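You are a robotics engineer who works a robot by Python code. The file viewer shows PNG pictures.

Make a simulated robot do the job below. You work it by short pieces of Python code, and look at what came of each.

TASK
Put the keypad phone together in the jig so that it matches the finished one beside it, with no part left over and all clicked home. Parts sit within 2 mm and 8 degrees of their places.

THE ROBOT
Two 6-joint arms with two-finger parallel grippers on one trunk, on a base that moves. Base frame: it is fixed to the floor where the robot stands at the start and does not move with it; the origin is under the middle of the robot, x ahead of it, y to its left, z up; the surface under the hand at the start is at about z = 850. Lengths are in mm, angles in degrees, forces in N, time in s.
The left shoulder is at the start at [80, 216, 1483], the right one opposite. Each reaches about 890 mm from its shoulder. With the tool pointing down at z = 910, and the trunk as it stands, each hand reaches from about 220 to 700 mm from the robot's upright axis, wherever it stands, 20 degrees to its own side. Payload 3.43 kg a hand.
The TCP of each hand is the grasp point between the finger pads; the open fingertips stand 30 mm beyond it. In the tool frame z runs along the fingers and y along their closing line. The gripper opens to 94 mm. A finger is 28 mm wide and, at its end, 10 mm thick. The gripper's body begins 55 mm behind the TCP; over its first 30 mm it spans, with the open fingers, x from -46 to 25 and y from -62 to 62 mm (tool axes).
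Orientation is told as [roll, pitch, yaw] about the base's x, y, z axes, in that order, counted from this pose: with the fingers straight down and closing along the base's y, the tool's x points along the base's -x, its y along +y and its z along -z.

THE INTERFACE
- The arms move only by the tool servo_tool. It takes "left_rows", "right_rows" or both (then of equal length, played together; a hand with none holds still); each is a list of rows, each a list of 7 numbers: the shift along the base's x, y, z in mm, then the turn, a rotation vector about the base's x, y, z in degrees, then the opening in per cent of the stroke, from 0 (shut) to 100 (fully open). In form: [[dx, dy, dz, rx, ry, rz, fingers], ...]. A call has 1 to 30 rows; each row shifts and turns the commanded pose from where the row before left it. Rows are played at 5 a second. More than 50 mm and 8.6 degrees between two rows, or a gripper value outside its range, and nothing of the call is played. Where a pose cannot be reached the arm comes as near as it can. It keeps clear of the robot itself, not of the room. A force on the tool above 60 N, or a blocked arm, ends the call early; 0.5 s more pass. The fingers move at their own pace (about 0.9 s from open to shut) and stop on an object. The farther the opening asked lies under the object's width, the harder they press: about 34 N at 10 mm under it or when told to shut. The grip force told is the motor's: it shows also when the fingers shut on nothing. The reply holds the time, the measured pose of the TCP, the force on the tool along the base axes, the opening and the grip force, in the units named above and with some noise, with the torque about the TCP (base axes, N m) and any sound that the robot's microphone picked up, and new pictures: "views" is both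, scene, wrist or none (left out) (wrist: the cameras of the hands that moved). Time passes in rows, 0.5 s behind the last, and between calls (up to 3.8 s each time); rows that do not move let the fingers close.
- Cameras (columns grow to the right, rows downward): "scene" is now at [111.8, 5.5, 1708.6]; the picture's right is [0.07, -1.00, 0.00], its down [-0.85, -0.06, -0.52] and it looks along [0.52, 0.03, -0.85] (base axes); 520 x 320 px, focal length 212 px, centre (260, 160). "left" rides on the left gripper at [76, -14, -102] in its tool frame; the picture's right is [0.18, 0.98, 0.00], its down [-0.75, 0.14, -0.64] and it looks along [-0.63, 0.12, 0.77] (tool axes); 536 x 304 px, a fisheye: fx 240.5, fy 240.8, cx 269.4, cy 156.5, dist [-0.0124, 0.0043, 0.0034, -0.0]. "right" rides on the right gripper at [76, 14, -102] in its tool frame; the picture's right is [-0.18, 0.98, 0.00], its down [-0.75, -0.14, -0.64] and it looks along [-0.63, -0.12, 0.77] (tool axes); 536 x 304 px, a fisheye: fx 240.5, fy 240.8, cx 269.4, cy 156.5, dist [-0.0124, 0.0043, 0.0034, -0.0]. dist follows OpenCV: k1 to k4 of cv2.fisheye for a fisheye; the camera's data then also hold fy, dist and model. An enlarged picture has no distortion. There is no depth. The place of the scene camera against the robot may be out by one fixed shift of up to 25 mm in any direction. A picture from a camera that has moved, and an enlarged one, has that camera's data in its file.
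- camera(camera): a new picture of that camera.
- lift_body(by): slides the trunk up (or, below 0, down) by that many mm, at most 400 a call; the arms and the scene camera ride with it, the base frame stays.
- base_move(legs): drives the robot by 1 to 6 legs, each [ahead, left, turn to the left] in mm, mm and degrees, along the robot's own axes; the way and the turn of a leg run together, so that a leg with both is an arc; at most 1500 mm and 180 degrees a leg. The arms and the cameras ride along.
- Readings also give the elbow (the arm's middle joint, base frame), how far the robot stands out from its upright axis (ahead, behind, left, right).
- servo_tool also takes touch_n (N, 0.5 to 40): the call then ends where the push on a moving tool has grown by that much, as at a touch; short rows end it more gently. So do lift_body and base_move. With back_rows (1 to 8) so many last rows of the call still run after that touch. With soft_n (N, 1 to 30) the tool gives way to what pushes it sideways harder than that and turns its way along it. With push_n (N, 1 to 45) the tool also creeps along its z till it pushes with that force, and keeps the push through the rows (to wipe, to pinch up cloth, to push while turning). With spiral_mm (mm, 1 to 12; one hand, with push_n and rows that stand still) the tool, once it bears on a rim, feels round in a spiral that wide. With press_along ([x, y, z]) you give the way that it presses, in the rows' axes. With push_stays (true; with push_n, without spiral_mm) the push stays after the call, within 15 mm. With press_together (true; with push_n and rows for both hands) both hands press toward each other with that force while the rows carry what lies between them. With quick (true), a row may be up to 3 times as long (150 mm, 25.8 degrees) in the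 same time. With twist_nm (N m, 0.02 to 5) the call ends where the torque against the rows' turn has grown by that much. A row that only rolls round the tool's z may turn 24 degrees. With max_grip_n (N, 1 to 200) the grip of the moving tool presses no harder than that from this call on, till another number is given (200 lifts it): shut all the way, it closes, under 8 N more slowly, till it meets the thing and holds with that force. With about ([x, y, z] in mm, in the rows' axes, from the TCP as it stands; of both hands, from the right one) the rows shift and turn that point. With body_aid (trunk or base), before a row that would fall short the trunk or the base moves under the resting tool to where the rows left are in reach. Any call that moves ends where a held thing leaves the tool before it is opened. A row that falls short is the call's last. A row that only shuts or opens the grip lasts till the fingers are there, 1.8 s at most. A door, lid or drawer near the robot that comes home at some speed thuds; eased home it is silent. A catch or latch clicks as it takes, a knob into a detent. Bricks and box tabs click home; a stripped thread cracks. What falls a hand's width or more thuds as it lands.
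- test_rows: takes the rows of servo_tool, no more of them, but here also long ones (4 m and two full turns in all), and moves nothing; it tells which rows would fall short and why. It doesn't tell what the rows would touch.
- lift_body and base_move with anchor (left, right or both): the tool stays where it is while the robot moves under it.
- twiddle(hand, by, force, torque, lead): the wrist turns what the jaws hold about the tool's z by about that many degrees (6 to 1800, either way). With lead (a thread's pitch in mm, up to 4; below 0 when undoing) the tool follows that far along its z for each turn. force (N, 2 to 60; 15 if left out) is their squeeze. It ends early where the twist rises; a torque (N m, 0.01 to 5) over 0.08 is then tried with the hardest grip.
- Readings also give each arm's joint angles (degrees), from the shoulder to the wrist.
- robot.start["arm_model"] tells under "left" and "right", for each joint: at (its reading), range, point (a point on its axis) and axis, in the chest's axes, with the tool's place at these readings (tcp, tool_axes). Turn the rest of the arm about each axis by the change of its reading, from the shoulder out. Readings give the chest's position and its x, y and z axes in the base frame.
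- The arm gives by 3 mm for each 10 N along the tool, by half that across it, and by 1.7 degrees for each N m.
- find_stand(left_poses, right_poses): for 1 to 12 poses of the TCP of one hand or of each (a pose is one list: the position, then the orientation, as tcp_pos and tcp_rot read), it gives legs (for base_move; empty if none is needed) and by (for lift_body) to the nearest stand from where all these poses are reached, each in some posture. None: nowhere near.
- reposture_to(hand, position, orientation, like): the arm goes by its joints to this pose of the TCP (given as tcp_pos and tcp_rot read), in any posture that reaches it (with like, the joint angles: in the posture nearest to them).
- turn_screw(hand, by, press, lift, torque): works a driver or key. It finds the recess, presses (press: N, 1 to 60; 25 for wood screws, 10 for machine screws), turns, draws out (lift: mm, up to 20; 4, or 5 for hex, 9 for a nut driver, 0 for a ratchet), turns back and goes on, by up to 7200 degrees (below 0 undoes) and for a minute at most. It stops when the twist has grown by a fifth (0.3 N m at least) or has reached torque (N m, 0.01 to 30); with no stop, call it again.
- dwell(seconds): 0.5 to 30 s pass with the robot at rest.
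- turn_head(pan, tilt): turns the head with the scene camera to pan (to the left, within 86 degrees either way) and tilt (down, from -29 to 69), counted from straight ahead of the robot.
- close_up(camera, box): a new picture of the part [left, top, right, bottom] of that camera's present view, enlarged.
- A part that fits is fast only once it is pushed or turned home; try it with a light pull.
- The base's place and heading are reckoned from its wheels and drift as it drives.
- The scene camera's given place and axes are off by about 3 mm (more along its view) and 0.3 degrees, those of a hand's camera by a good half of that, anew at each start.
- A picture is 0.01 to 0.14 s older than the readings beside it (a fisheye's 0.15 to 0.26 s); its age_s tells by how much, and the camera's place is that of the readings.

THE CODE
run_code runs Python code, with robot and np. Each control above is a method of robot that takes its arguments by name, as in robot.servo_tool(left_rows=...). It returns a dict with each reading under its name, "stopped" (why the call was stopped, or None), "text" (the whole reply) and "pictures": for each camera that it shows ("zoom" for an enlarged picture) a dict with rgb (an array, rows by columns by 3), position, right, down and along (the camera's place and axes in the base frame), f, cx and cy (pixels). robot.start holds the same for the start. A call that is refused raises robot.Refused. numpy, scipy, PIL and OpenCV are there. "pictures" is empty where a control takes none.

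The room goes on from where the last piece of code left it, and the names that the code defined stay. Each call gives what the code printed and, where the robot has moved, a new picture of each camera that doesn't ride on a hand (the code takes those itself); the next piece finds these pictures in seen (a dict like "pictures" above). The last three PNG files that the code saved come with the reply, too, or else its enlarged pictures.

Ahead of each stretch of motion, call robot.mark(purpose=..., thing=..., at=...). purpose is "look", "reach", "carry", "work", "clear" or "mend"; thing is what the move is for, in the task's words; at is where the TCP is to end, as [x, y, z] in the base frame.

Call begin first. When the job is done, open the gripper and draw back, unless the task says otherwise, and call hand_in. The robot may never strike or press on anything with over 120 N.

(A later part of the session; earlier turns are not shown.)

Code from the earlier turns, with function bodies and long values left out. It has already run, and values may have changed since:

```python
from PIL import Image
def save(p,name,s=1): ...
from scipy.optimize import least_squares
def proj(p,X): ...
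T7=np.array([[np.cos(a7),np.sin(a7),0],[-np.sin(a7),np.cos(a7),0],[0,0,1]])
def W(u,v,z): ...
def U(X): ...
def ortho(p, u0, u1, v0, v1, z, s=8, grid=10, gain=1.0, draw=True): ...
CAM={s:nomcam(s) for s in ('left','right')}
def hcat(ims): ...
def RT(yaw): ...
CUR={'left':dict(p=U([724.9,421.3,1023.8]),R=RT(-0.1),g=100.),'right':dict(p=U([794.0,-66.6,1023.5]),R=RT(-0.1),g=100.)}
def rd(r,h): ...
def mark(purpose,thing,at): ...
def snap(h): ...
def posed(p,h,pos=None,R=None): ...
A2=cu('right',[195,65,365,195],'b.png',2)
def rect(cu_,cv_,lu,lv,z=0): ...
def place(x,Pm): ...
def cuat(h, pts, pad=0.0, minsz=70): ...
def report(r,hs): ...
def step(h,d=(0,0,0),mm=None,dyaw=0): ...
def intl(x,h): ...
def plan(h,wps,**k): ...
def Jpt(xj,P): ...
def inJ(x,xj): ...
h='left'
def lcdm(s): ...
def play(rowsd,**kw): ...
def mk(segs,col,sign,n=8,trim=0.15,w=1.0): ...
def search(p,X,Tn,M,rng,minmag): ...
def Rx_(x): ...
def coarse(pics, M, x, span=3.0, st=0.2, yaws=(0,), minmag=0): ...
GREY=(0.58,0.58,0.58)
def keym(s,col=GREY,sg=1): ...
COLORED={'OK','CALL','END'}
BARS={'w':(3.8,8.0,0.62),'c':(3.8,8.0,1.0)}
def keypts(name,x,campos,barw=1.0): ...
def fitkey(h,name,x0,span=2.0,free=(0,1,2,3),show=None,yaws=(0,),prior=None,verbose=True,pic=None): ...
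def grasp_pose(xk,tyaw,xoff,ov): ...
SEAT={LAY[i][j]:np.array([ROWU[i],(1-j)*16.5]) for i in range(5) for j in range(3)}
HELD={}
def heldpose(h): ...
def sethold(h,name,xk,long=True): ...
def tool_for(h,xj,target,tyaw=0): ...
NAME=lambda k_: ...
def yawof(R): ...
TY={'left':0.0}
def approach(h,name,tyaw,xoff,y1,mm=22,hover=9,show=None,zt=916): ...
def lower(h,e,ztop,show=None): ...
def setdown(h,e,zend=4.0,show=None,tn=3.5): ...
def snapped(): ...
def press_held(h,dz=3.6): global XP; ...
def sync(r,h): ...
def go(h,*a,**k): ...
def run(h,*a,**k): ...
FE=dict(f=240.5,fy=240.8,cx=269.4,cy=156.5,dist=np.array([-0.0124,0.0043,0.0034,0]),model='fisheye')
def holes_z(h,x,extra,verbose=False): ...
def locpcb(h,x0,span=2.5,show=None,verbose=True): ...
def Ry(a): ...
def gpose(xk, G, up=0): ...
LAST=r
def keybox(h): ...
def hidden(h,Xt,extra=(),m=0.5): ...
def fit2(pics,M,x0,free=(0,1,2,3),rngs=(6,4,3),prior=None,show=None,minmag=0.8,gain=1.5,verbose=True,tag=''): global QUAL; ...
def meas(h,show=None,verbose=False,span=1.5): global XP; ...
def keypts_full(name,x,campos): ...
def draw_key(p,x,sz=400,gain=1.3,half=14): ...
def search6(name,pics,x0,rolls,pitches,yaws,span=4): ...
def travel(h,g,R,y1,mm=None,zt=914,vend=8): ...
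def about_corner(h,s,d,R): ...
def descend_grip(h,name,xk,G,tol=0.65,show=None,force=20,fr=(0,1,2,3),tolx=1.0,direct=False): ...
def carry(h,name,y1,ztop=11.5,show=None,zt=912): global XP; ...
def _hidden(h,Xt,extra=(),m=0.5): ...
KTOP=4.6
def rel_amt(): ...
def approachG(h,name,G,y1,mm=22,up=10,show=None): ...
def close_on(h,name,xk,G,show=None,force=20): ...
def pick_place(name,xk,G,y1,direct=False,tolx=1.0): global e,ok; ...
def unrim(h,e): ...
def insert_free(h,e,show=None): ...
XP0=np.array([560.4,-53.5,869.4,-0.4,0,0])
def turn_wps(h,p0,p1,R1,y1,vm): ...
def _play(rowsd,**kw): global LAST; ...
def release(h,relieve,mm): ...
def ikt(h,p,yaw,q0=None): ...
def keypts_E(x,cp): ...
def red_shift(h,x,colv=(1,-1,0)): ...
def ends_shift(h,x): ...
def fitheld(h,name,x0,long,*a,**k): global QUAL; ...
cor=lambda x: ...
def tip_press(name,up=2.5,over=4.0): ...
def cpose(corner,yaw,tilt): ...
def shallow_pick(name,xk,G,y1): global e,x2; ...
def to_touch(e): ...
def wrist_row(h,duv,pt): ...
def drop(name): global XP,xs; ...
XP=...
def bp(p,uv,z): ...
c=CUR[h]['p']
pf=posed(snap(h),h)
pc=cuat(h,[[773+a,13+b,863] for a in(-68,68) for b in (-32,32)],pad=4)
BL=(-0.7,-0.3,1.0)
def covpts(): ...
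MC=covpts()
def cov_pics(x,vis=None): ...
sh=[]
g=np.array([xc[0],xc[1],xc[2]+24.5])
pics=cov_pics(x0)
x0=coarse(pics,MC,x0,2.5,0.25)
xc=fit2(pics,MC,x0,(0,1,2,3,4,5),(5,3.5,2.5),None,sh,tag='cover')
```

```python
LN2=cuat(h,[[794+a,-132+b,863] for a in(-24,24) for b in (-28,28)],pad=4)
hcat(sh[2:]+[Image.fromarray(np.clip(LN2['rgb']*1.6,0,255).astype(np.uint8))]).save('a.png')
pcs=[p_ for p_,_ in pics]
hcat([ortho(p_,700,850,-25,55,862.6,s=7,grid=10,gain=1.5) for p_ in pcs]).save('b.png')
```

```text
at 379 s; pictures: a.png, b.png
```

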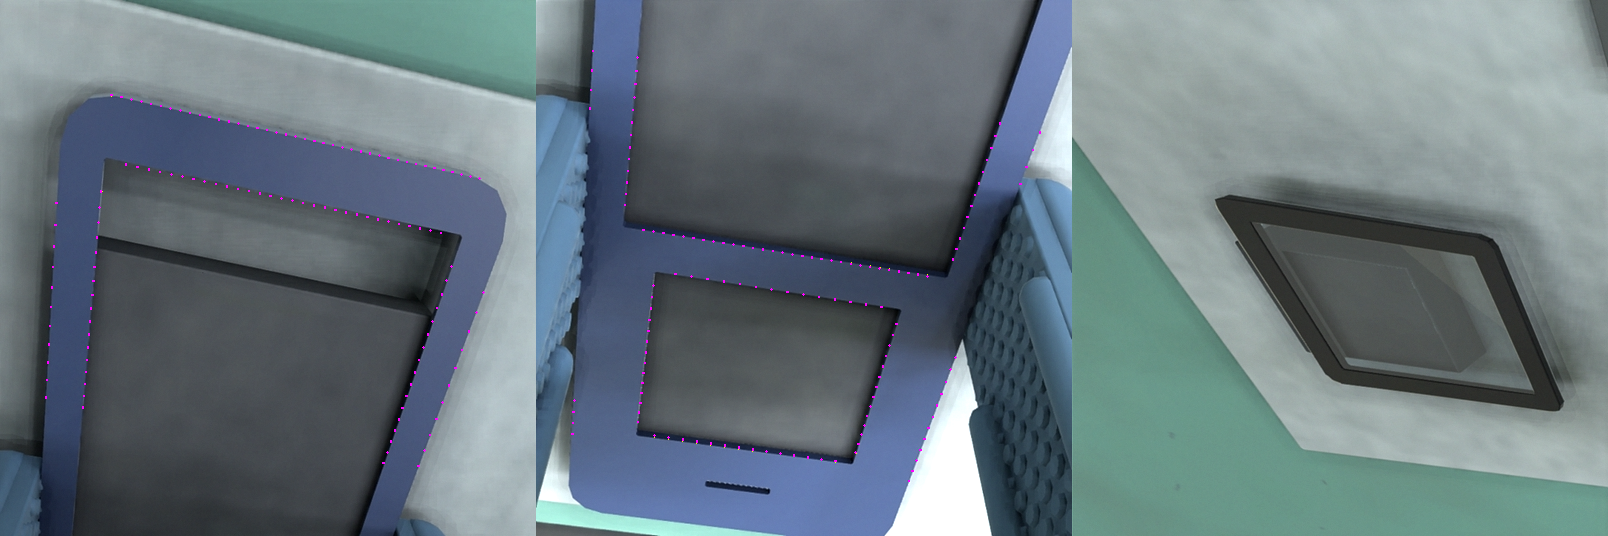

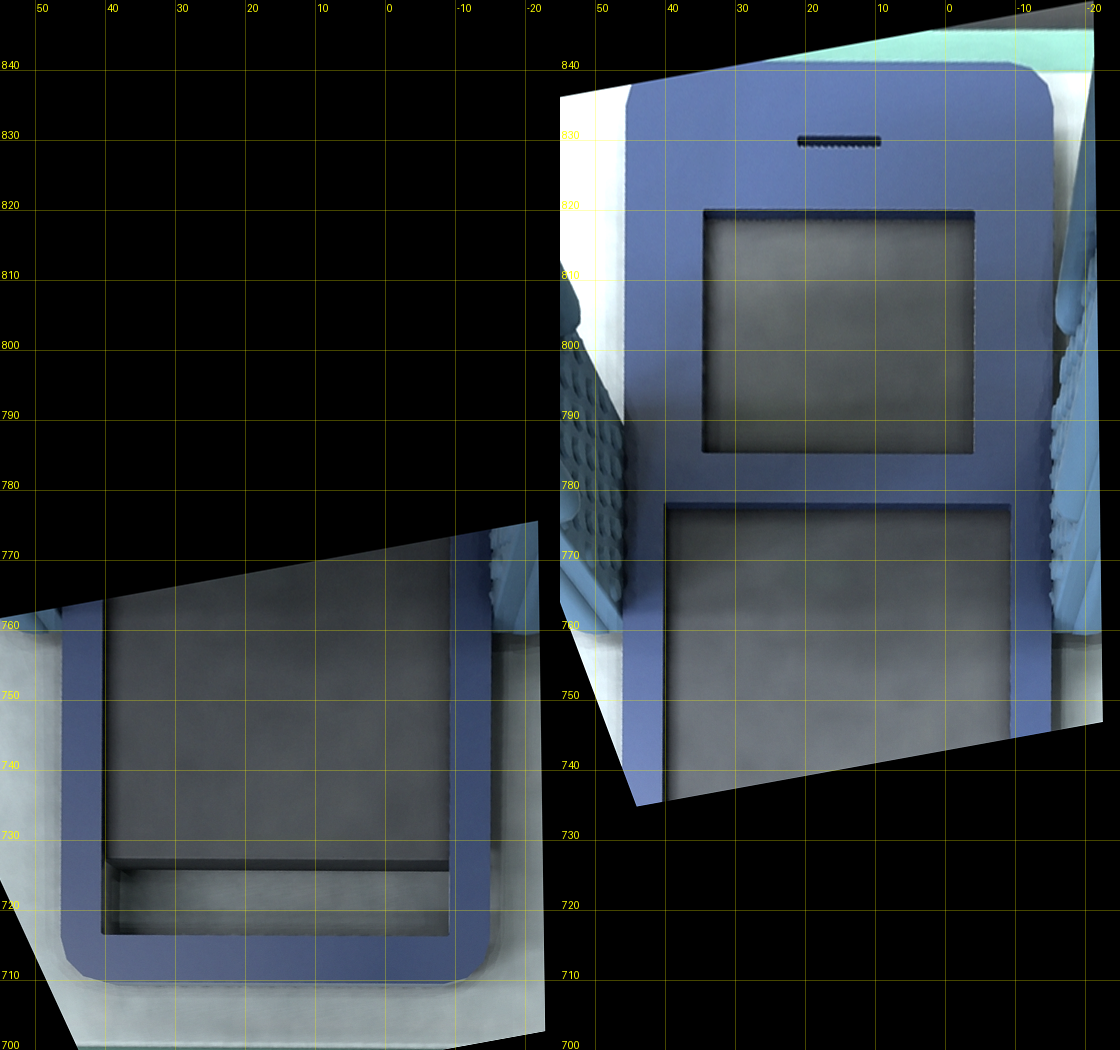

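```python
ko=rect(-27.9,0,61.8,49.5); wi=rect(27.4,0,34.9,38.8); ou=rect(0,0,131.7,61.1)
MC=np.vstack([mk([ko[1],ko[2]],BL,0,30,0.06),mk([wi[1],wi[2]],BL,0,14,0.08,0.6),mk([ou[0],ou[1],ou[3]],BL,0,40,0.12),mk([rect(0,0,131.7,61.1,-6.8)[2]],BL,0,20,0.15,0.5)])
pics=cov_pics(xc); sh=[]
xa=fit2(pics,MC,np.r_[xc[:4],0,0],(0,1,2,3,4,5),(3.5,2.5),None,None,tag='cover free')
xc=fit2(pics,MC,np.r_[xc[:4],0,0],(0,1,2,3,4,5),(3.5,2.5),[(4,0,0.1),(5,0,0.1)],sh,tag='cover')
HELD[h]=dict(name='cover',t=intl(xc,h),R=CUR[h]['R'].T@Rx_(xc),long=True); print(HELD[h])
XP=XP0.copy(); XP[3]=-0.3
g,R=tool_for(h,XP,[0,0,15.5]); c=CUR[h]['p']; print(g,ikt(h,g,R))
mark('carry','front cover',g-[0,0,12.5])
go(h,[(c+[0,0,9],None,None,4.5),(c+[-3,-1,24],None,None,12),(c+[-25,-8,30],None,None,25),(g+[10,3,7],R,None,32),(g,None,None,5)],still=3)
pf=posed(snap(h),h); save(pf,'b.png',2)
pc=cuat(h,[[560+a,-53+b,875] for a in(-68,68) for b in (-32,32)],pad=4); save(pc,'a.png',2)
```

```text
cover free fit [775.08  15.36 862.8   -0.26  -0.09   0.24] n 146/154 med 0.13 inl 0.99
cover fit [775.11  15.35 862.77  -0.27  -0.     0.07] n 148/154 med 0.17 inl 0.99
{'name': 'cover', 't': array([ 0.69,  0.08, 24.65]), 'R': array([[-1., -0., -0.],
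       [-0.,  1., -0.],
       [ 0., -0., -1.]]), 'long': True}
[561.06 -53.54 909.55] (array([-43.,   5.,   0.,  92.,   0., -97.,  43.]), 0.0)
left t 382.6 cmd [561.06 -53.54 909.55] read-cmd [-0.13 -0.41 -0.35] rpy [-0.1  0.  -0.2] F [-0.2 -0.1  0.3] Tq [-0.01  0.01  0.  ] w 60.1 gf 34.0
at 383 s; pictures: scene, b.png, a.png
```

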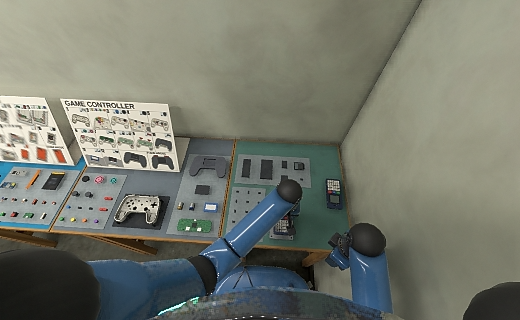

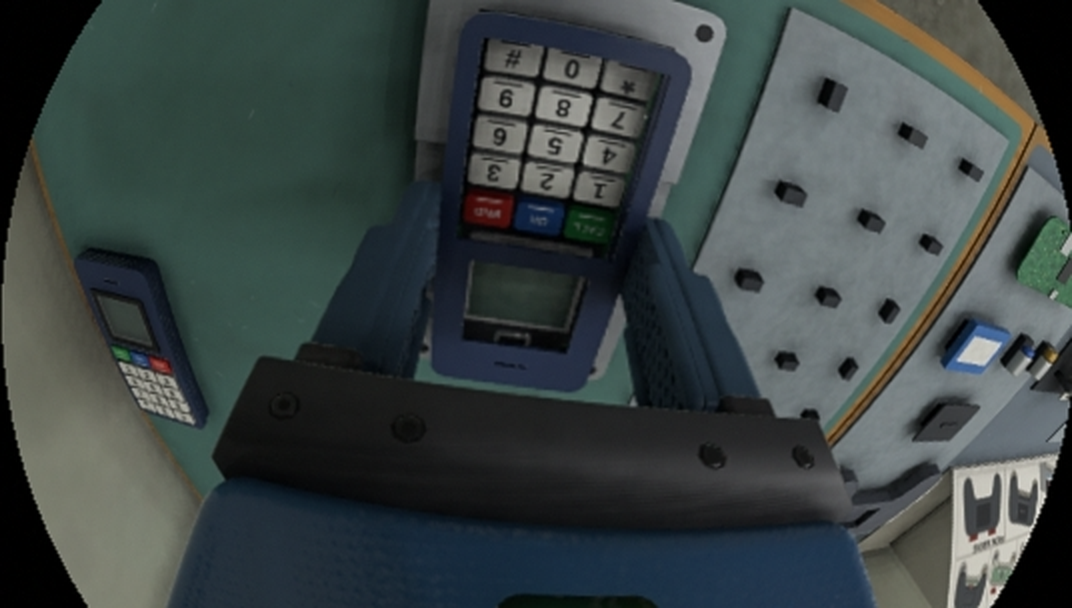

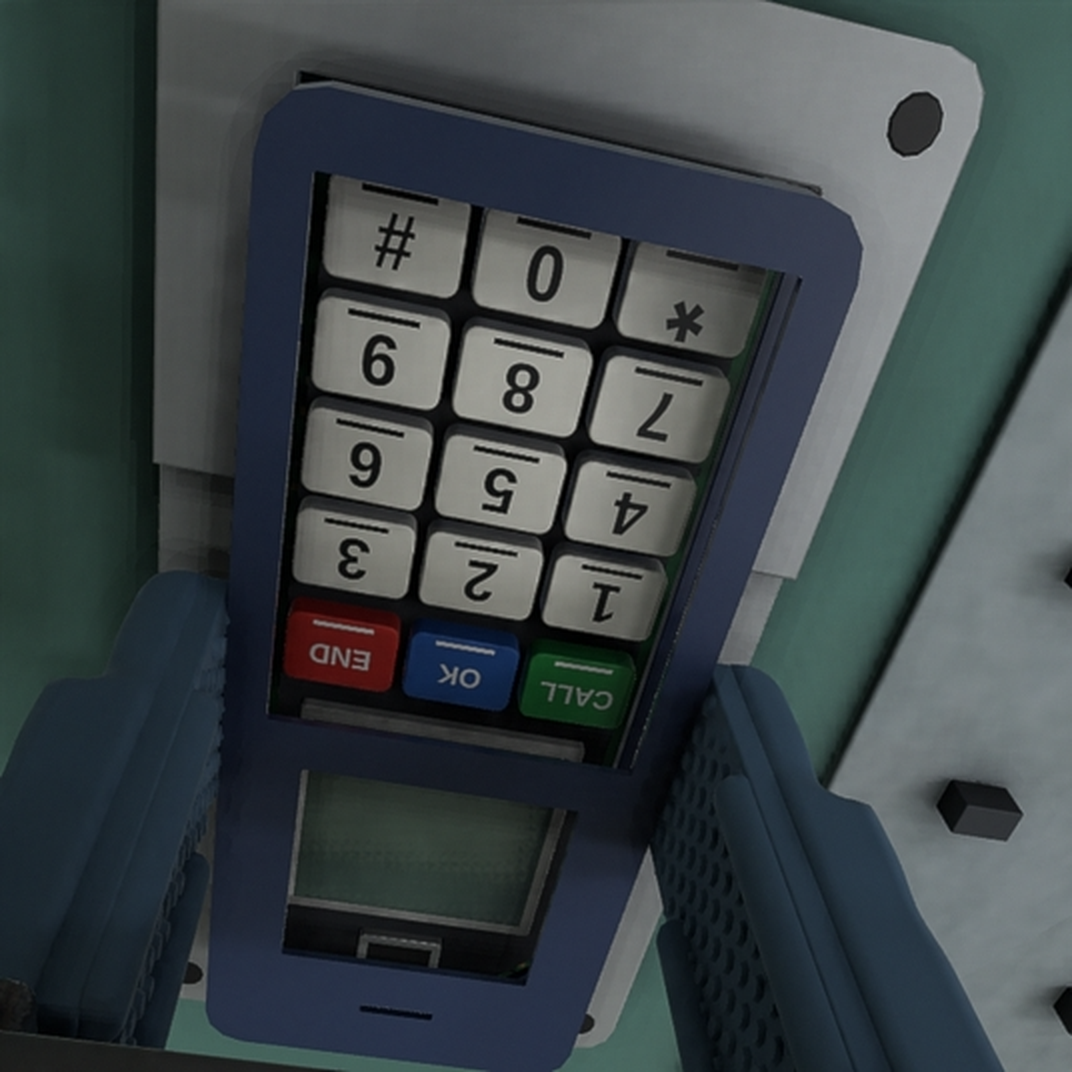

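```python
def barpts():
    kb=[]
    for k_ in SEAT:
        bo,bl,bt=BARS['c' if k_ in COLORED else 'w']; b=rect(SEAT[k_][0]-bo,SEAT[k_][1],bt,bl,KTOP); sg=-1 if k_ in COLORED else 1
        kb+=[mk([b[0],b[2]],GREY,sg,4,0.1,0.5),mk([b[1],b[3]],GREY,sg,3,0.47,0.8)]
    return np.vstack(kb)
MB=barpts()
def meas_cover(x0,span=3,show=None):
    global XP
    x=np.array(x0,float); hp=heldpose(h); Rk=Rx_(hp); cp=CUR[h]['p']+CUR[h]['R']@CAM[h]['position']
    def vis(x):
        X=(U(place(x,MB[:,:3]).T).T-hp[:3])@Rk; c=(cp-hp[:3])@Rk; s=(0-c[2])/(X[:,2]-c[2]); Q=c+(X-c)*s[:,None]
        return (X[:,2]>0)|((abs(Q[:,0]+27.9)<30.3)&(abs(Q[:,1])<24))
    Xt=U(place(x,MB[:,:3]).T).T; p=cuat(h,Xt,pad=10)
    idx=np.where(vis(x))[0]; x=coarse([(p,idx)],MB,x,span,0.2)
    idx=np.where(vis(x))[0]; x=fit2([(p,idx)],MB,x,(0,1,2,3),(5,3),None,verbose=False)
    xf=fit2([(p,idx)],MB,x,(0,1,2,3,4,5),(3,2.5),None,verbose=False)
    x=fit2([(p,idx)],MB,x,(0,1,2,3,4,5),(3,2.5),[(4,0,0.15),(5,0,0.15)],show,verbose=False); q1=dict(QUAL); XP=x
    Mo=np.vstack([mk([ko[1],ko[2]],BL,0,30,0.06)]); 
    hc=fit2([(p,np.arange(len(Mo)))],Mo,hp,(0,1,3),(3,2.5),None,show,verbose=False)
    e=inJ(hp,XP); near=inJ(np.r_[Jpt(hp,[-58,0,-3]),0],XP)[:3]-[-58,0,-3]; far=inJ(np.r_[Jpt(hp,[58,0,-3]),0],XP)[:3]-[58,0,-3]
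    print('cover err',e,'near',near,'far',far,'| slip',(hc-hp)[[0,1,3]],'| pcb',XP,'free tilt',xf[4:],'q %.2f n%d'%(q1['inl'],q1['n']))
    return e
sh=[]; e=meas_cover(XP,show=sh); hcat(sh).save('a.png')
```

```text
cover err [ 0.18  0.09 14.08  0.12] near [ 0.18 -0.03 14.2 ] far [ 0.18  0.21 13.97] | slip [0.03 0.12 0.03] | pcb [560.2  -53.6  870.82  -0.38  -0.04  -0.05] free tilt [-0.25 -0.24] q 1.00 n198
at 383 s; pictures: a.png
```

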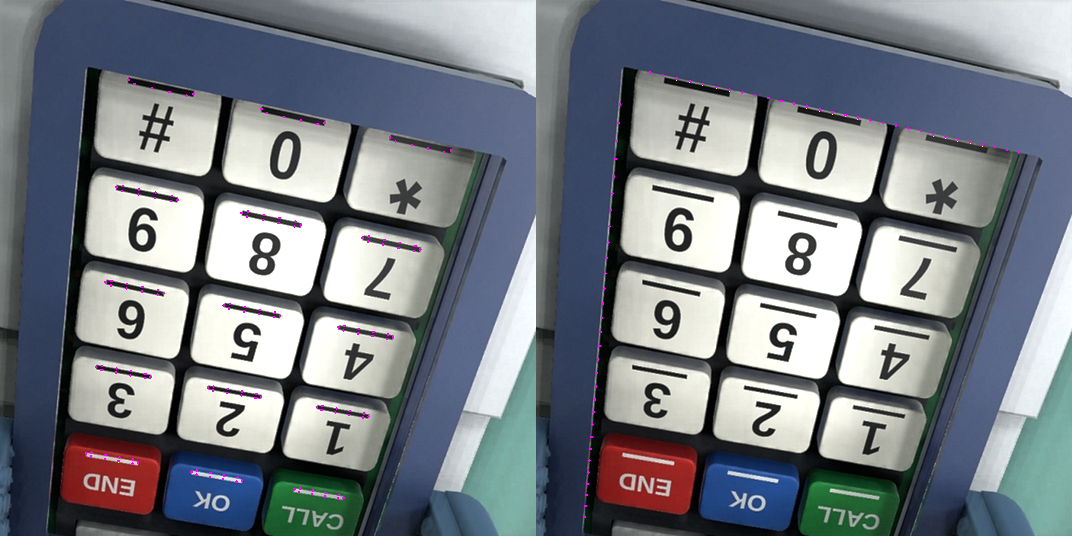

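```python
run(h,[step(h,(-e[0],-e[1],-2.4)),step(h,(0,0,-2.2)),step(h,(0,0,-1.4)),step(h),step(h)])
sh=[]; e=meas_cover(XP,show=sh); hcat(sh).save('a.png')
```

```text
left t 383.7 cmd [560.88 -53.63 903.55] read-cmd [ 1.22 -1.47  0.15] rpy [-0.1 -0.1 -0.2] F [-0.5 -0.7 -0.3] Tq [-0.01  0.03  0.01] w 60.1 gf 33.9
cover err [ 0.83 -0.28  9.41  0.13] near [ 0.83 -0.41  9.44] far [ 0.83 -0.15  9.38] | slip [0.04 0.14 0.03] | pcb [559.41 -53.31 869.49  -0.4   -0.04  -0.06] free tilt [-0.31 -0.45] q 1.00 n171
at 384 s; pictures: scene, a.png
```

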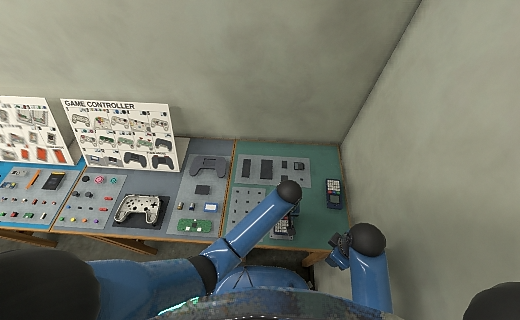

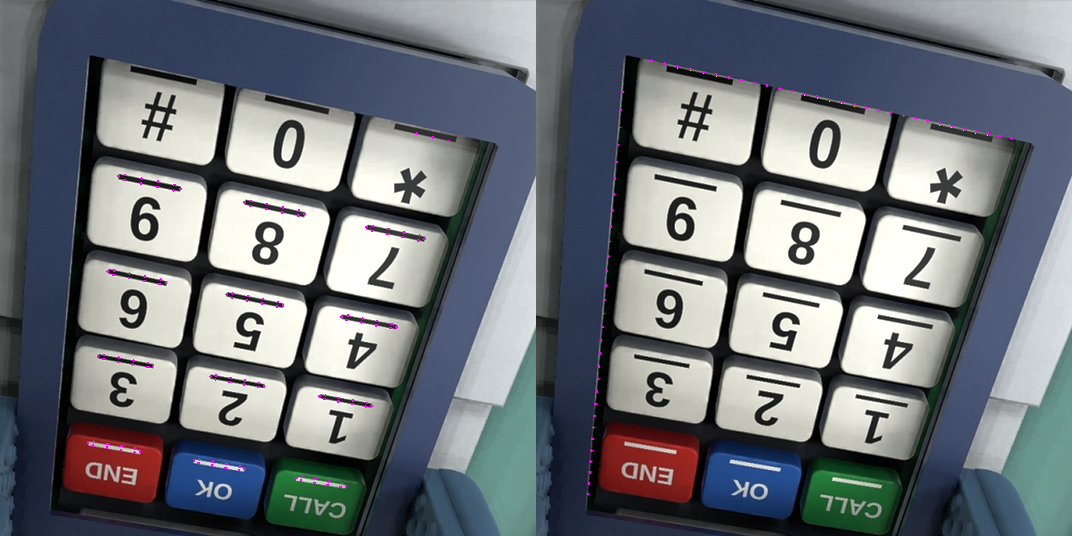

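```python
run(h,[step(h,(-0.75,0.2,-0.8)),step(h,(0,0,-0.8))]+[step(h,(0,0,-0.7)) for _ in range(8)]+[step(h),step(h)],touch_n=4)
sh=[]; e=meas_cover(XP,show=sh); hcat(sh).save('a.png')
```

```text
left t 385.8 cmd [560.13 -53.43 896.35] read-cmd [ 0.57 -0.79  3.35] rpy [-0.1 -0.1 -0.2] F [ 0.2 -0.5 -0.6] Tq [ 0.    0.   -0.02] w 60.1 gf 34.0
  >> stopped in row 8 (left hand): the force on the tool changed by as much as was asked; the commanded pose now lies on the row's line, as far along as the tool got ["stopped in row 8 (left hand): the force on the tool changed by as much as was asked; the commanded pose now lies on the row's line, as far along as the tool got"]
cover err [-0.23  0.33  4.73  0.11] near [-0.23  0.22  4.76] far [-0.23  0.45  4.7 ] | slip [0.02 0.07 0.01] | pcb [560.28 -54.52 870.32  -0.38  -0.04  -0.06] free tilt [-0.26 -0.28] q 1.00 n210
at 386 s; pictures: scene, a.png
```

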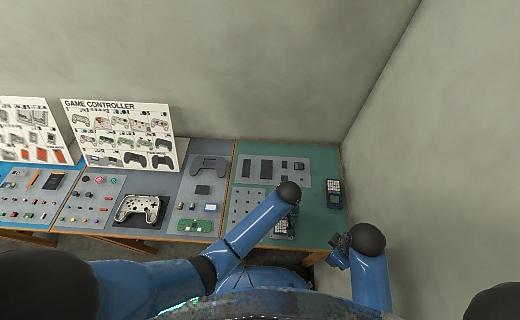

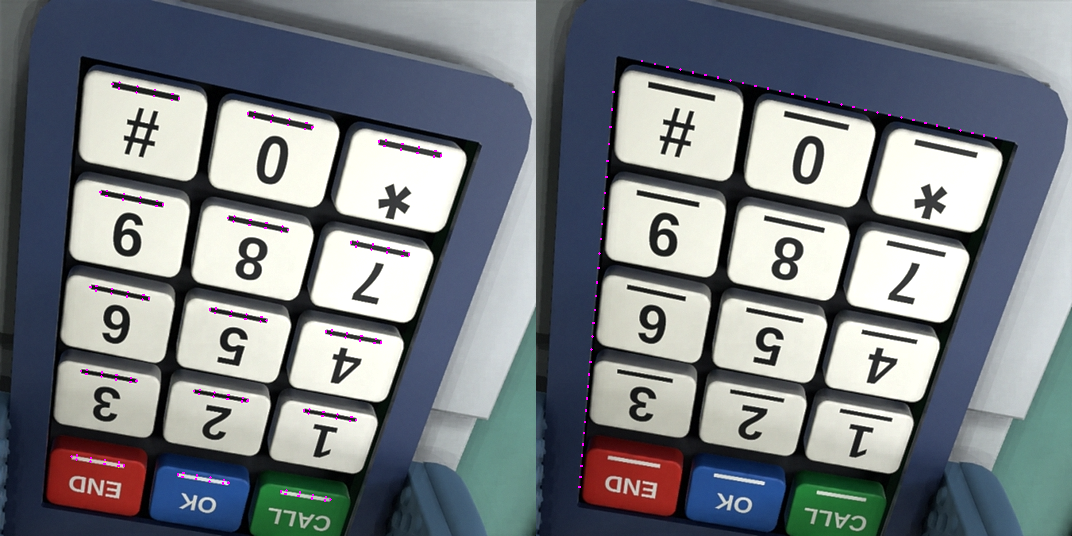

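```python
mark('work','front cover',CUR[h]['p']-[0,0,2])
run(h,[step(h,(0.1,-0.1,-1.4)) for _ in range(2)]+[step(h,(0,0,-1.3)) for _ in range(3)]+[step(h),step(h)])
ok=snapped(); print(ok,U(LAST['left_force']))
sh=[]; e=meas_cover(XP-np.r_[0,0,5,0,0,0],show=sh); hcat(sh).save('a.png')
```

```text
left t 387.2 cmd [560.9  -54.42 893.  ] read-cmd [-0.39  0.32  3.6 ] rpy [-0.2  0.  -0.2] F [-2.2  1.9  7.4] Tq [-0.    0.05 -0.03] w 60.1 gf 33.8
  >> None ['heard: snap']
True [-2.18  1.88  7.4 ]
cover err [0.29 0.08 2.19 0.01] near [0.29 0.07 2.3 ] far [0.29 0.09 2.09] | slip [0.01 0.06 0.01] | pcb [559.92 -54.51 866.16  -0.28  -0.04  -0.04] free tilt [-0.23 -0.16] q 1.00 n210
at 387 s; pictures: scene, a.png
```

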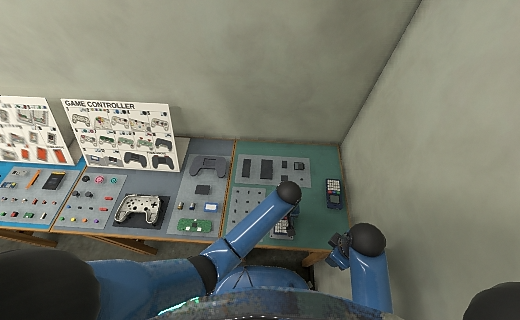

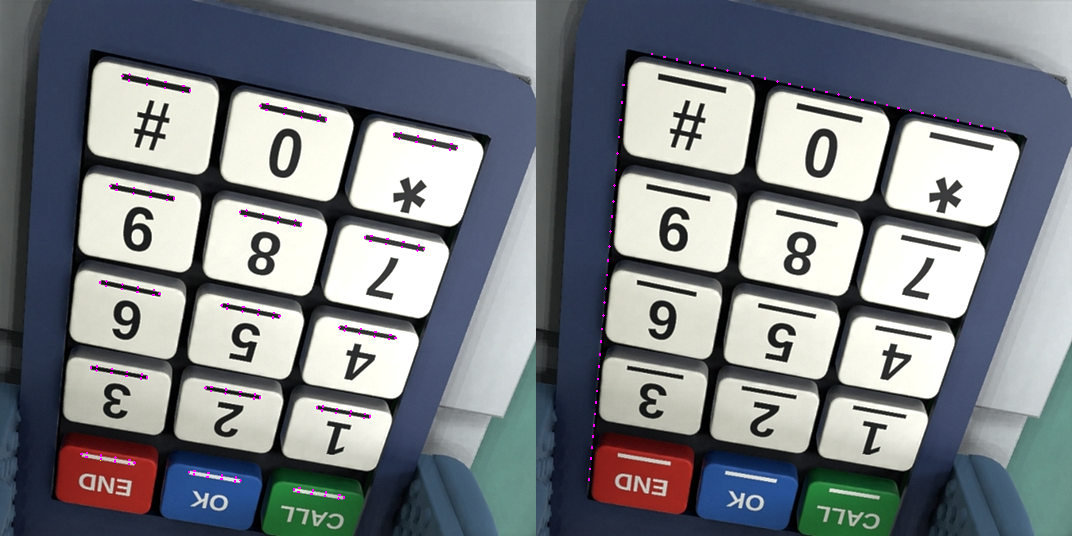

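```python
print([l for l in LAST['text'].split('\n') if 'heard' in l])
run(h,[step(h,(0.15,-0.1,-1.5)) for _ in range(3)]+[step(h),step(h)])
print(snapped(),U(LAST['left_force']))
sh=[]; e=meas_cover(XP-np.r_[0,0,4.5,0,0,0],show=sh)
save(cuat(h,[[560+a,-54+b,866] for a in(-68,68) for b in (-32,32)],pad=4),'a.png',2)
```

```text
['heard: snap']
left t 388.3 cmd [561.35 -54.72 888.5 ] read-cmd [-0.65  0.5   8.  ] rpy [-0.2  0.  -0.2] F [-2.9  3.5 17.2] Tq [ 0.05  0.22 -0.03] w 60.1 gf 33.8
False [-2.89  3.48 17.2 ]
cover err [0.31 0.04 2.07 0.01] near [0.3  0.03 2.19] far [0.3  0.05 1.96] | slip [ 0.01  0.08 -0.  ] | pcb [560.35 -54.77 861.78  -0.28  -0.04  -0.04] free tilt [-0.21 -0.2 ] q 1.00 n210
at 388 s; pictures: scene, a.png
```

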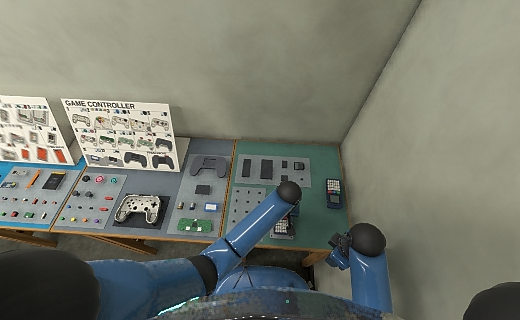

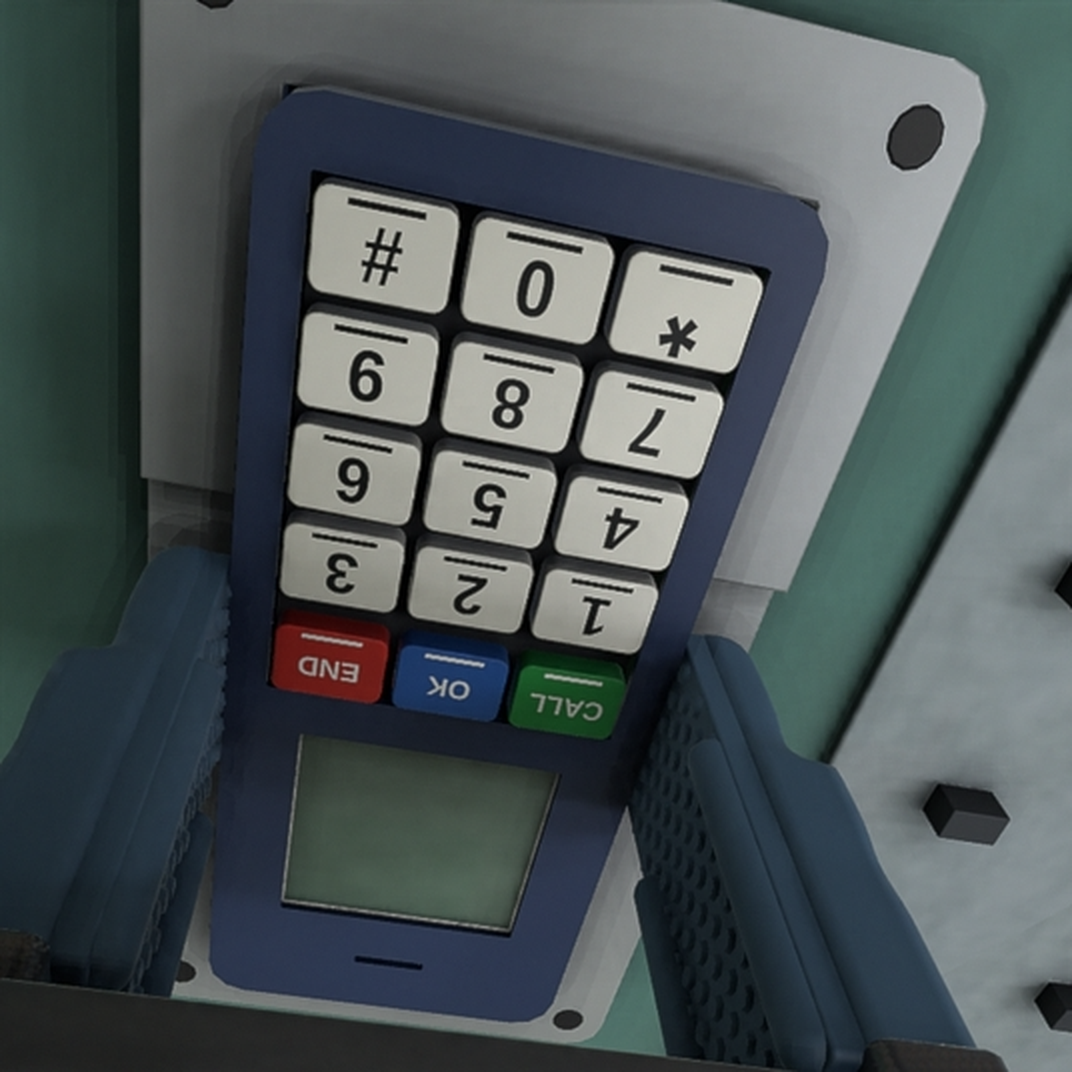

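```python
im=Image.fromarray(np.clip(LN2['rgb']*2.0,0,255).astype(np.uint8)).crop((120,160,520,440)).resize((1400,980),Image.BICUBIC); im.save('a.png')
MD=cuat(h,[[663+a,-272+b,862] for a in(-30,30) for b in (-32,32)],pad=4); 
Image.fromarray(np.clip(MD['rgb']*1.8,0,255).astype(np.uint8)).resize((1072,1072),Image.BICUBIC).save('b.png')
print(LAST['right_joint angles'])
for yaw in (0,180):
  for tl in (-10,0,10):
    for z in (893,915):
        print(yaw,tl,z,ikt('right',np.array([794,-129,z]),RT(yaw)@Ry(tl)),ikt('right',np.array([587.5,-54,z+10]),RT(yaw)@Ry(tl)))
print(CAM)
```

```text
[-1.3, -33.7, 0.0, 137.9, -0.2, -104.0, -48.9]
0 -10 893 (array([-10.,  22.,   0.,  65.,  -2., -78.,  11.]), 0.0) (array([-31.,  -6.,   0., 103.,  -5., -88.,  30.]), 0.0)
0 -10 915 (array([-10.,  22.,   0.,  70.,  -2., -82.,  10.]), 0.0) (array([-31.,  -6.,   0., 107.,  -5., -92.,  30.]), 0.0)
0 0 893 (array([-10.,  30.,   0.,  54.,  -0., -83.,  10.]), 0.0) (array([-28.,  -1.,   0.,  99.,  -0., -97.,  28.]), 0.0)
0 0 915 (array([-10.,  29.,   0.,  59.,  -0., -88.,  10.]), 0.0) (array([ -28.,   -1.,    0.,  102.,   -0., -101.,   28.]), 0.0)
0 10 893 (array([ -9.,  40.,   0.,  35.,   2., -85.,   9.]), 0.0) (array([ -25.,    4.,    0.,   92.,    4., -105.,   26.]), 0.0)
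0 10 915 (array([ -9.,  38.,   0.,  44.,   2., -91.,   9.]), 0.0) (array([ -25.,    4.,    0.,   96.,    4., -109.,   26.]), 0.0)
180 -10 893 (array([  -9.,   40.,    0.,   35.,    2.,  -85., -171.]), 0.0) (array([ -25.,    4.,    0.,   92.,    4., -105., -154.]), 0.0)
180 -10 915 (array([  -9.,   38.,    0.,   44.,    2.,  -91., -171.]), 0.0) (array([ -25.,    4.,    0.,   96.,    4., -109., -154.]), 0.0)
180 0 893 (array([ -10.,   30.,    0.,   54.,   -0.,  -83., -170.]), 0.0) (array([ -28.,   -1.,    0.,   99.,   -0.,  -97., -152.]), 0.0)
180 0 915 (array([ -10.,   29.,    0.,   59.,   -0.,  -88., -170.]), 0.0) (array([ -28.,   -1.,    0.,  102.,   -0., -101., -152.]), 0.0)
180 10 893 (array([ -10.,   22.,    0.,   65.,   -2.,  -78., -169.]), 0.0) (array([ -31.,   -6.,    0.,  103.,   -5.,  -88., -150.]), 0.0)
180 10 915 (array([ -10.,   22.,    0.,   70.,   -2.,  -82., -170.]), 0.0) (array([ -31.,   -6.,    0.,  107.,   -5.,  -92., -150.]), 0.0)
{'left': {'position': array([  76.66,  -13.89, -101.04]), 'right': array([ 0.18,  0.98, -0.  ]), 'down': array([-0.76,  0.14, -0.64]), 'along': array([-0.63,  0.12,  0.77])}, 'right': {'position': array([ 72.69,  13.42, -99.52]), 'right': array([-0.18,  0.98, -0.  ]), 'down': array([-0.75, -0.14, -0.64]), 'along': array([-0.63, -0.12,  0.77])}}
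at 388 s; pictures: a.png, b.png
```

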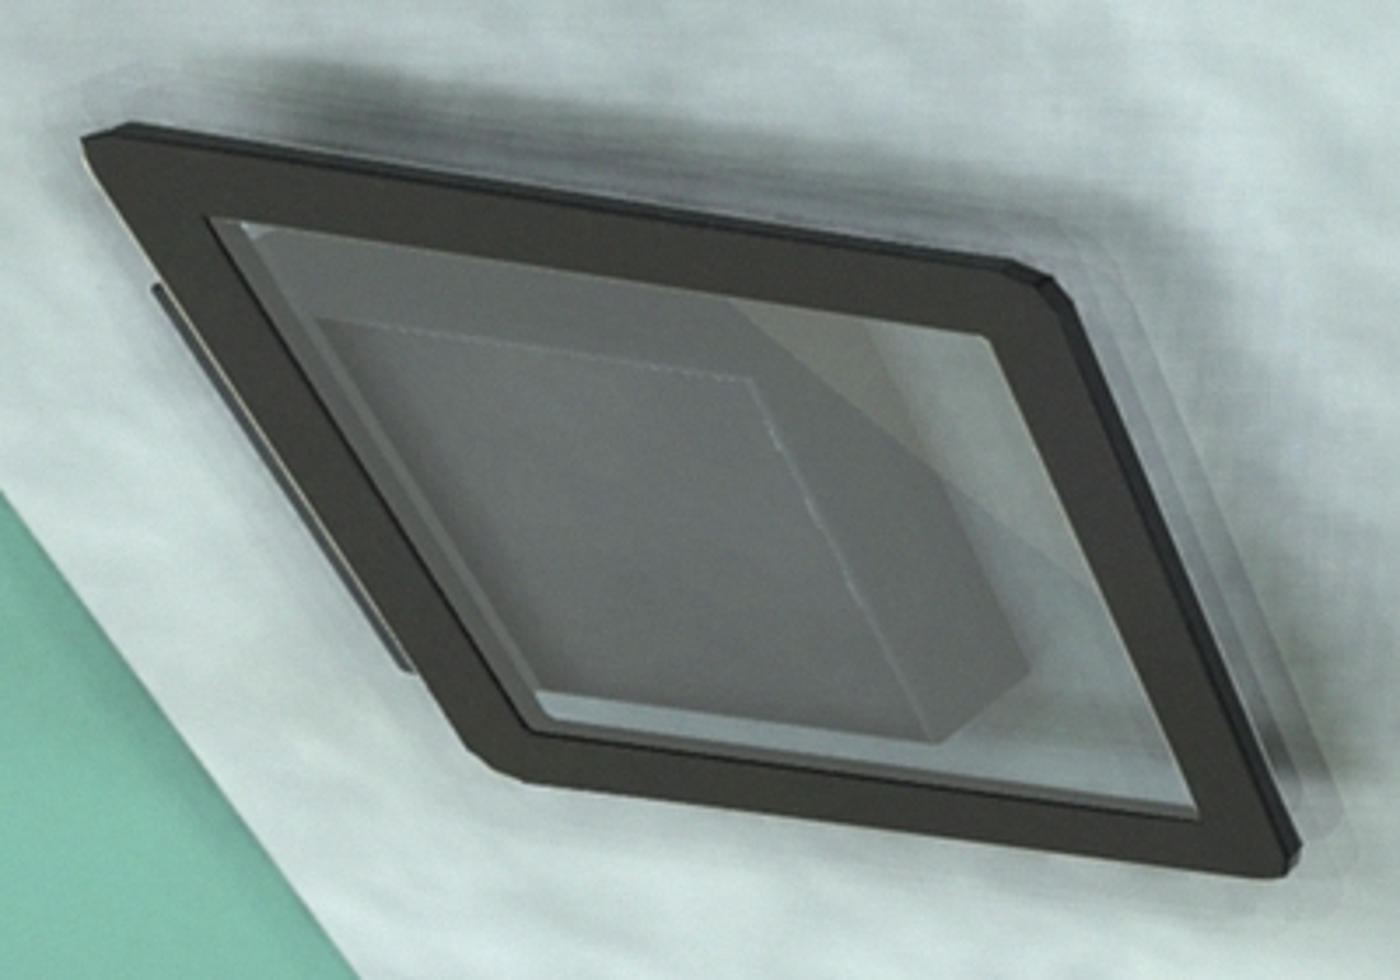

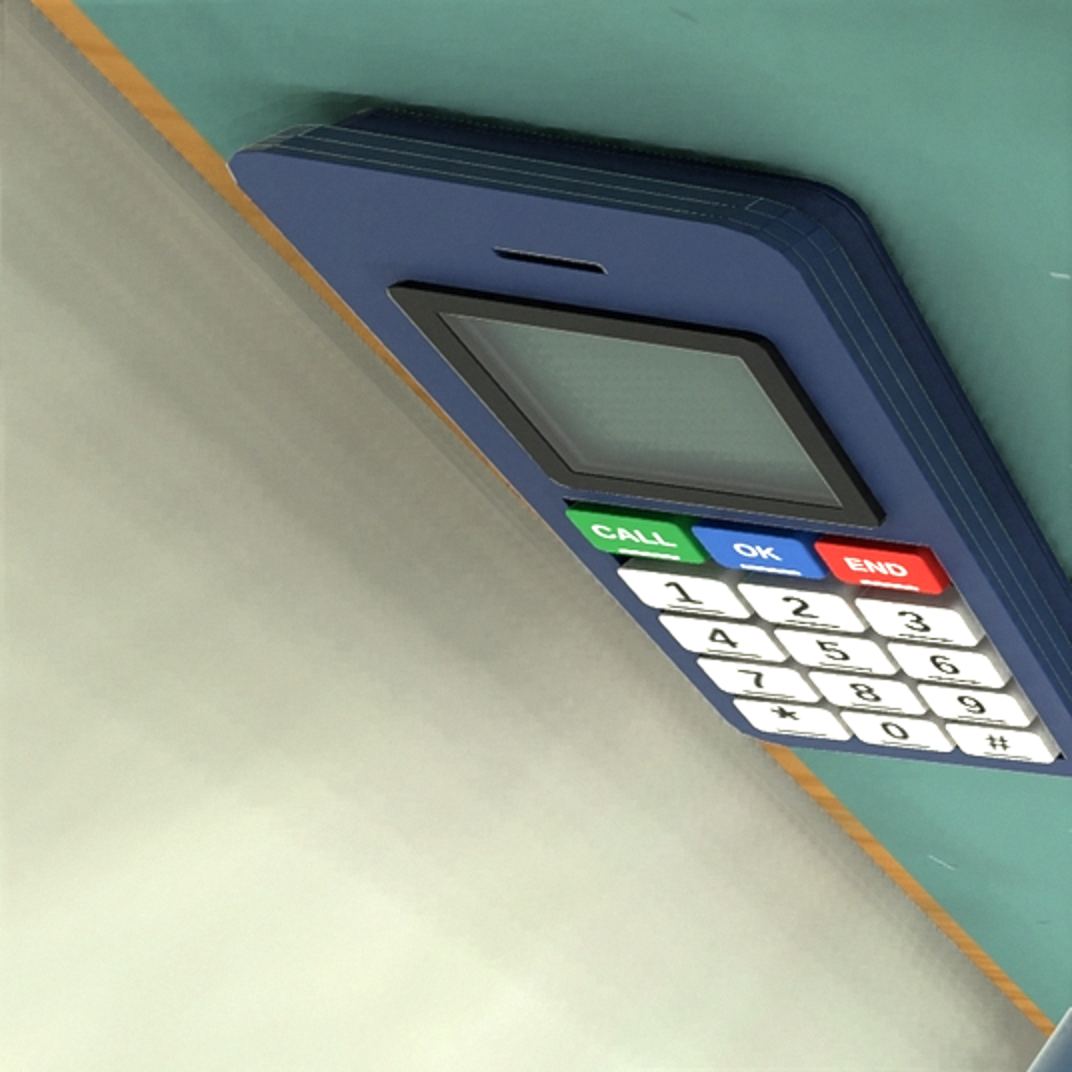

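```python
PL=np.array([540,175,965.]); print(ikt('left',PL,RT(0)))
for f in (0.3,0.6,1): 
    pp=CUR['right']['p']+(np.array([794,-127,908.])-CUR['right']['p'])*f; print(pp,ikt('right',pp,RT(50*(1-f))))
print(rd(LAST,'right')[0],CUR['right']['p'])
```

```text
(array([  -9.,  -14.,    0.,  122.,    0., -108.,    9.]), 0.0)
[ 535.7 -188.6  958.4] (array([  -6.,  -15.,    0.,  121.,   -0., -107.,  -29.]), 0.0)
[ 646.4 -162.2  936.8] (array([  -8.,    3.,    0.,  100.,   -0., -103.,  -12.]), 0.0)
[ 794. -127.  908.] (array([-10.,  29.,   0.,  58.,  -0., -87.,  10.]), 0.0)
[ 424.44 -213.7   981.5 ] [ 425. -215.  980.]
at 388 s; pictures: none, as the robot has not moved
```

```python
h='left'
mark('clear','front cover',PL)
run(h,[step(h,(-0.3,0.2,3.6)),step(h,(-0.2,0.2,3.6)),step(h,mm=74)]); del HELD[h]
c=CUR[h]['p']
rl_,endl=plan('left',[(c+[0,0,14],None,None,10),(c+[-2,14,38],None,None,22),(PL,RT(0),None,36)])
rr_,endr=plan('right',[(np.array([640,-178,958.]),RT(18),50,38),(np.array([786,-129,920.]),RT(0),None,34),(np.array([794,-127,907.]),None,None,8)])
gR=CUR['right']['g']; k0=5
r=play({'left':rl_[:k0]}) if False else None
mark('reach','window',np.array([794,-129,892.]))
r=play({'left':rl_,'right':[[0,0,0,0,0,0,gR]]*k0+rr_+[[0,0,0,0,0,0,rr_[-1][6]]]*3})
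CUR['left']=endl; CUR['right']=endr; report(r,['left','right']); sync(r,'left'); sync(r,'right')
h='right'; TY[h]=0
pf=posed(snap(h),h); save(pf,'b.png',2)
pl_=cuat(h,[[794+a,-132+b,864] for a in(-24,24) for b in (-28,28)],pad=4)
hcat([Image.fromarray(np.clip(pl_['rgb']*1.5,0,255).astype(np.uint8)),ortho(pl_,765,825,-162,-98,864.5,s=12,grid=5,gain=1.6)]).save('a.png')
save(snap('left'),'c.png',2)
```

```text
left t 389.2 cmd [560.85 -54.32 895.7 ] read-cmd [-0.78 -0.12  0.5 ] rpy [-0.1  0.  -0.2] F [ 0.3  0.1 -0.1] Tq [ 0.01 -0.    0.  ] w 74.2 gf 0.1
left t 393.9 cmd [540. 175. 965.] read-cmd [ 0.24  1.38 -0.5 ] rpy [-0.  -0.5 -0.3] F [-0.1 -0.1 -0.4] Tq [ 0.02  0.01 -0.02] w 74.2 gf 0.0
right t 393.9 cmd [ 794. -127.  907.] read-cmd [0.44 1.14 1.1 ] rpy [-0.2  0.   0.2] F [-0.5  0.6 -0.9] Tq [-0.02 -0.01  0.01] w 49.6 gf 0.1
at 394 s; pictures: scene, b.png, a.png, c.png
```

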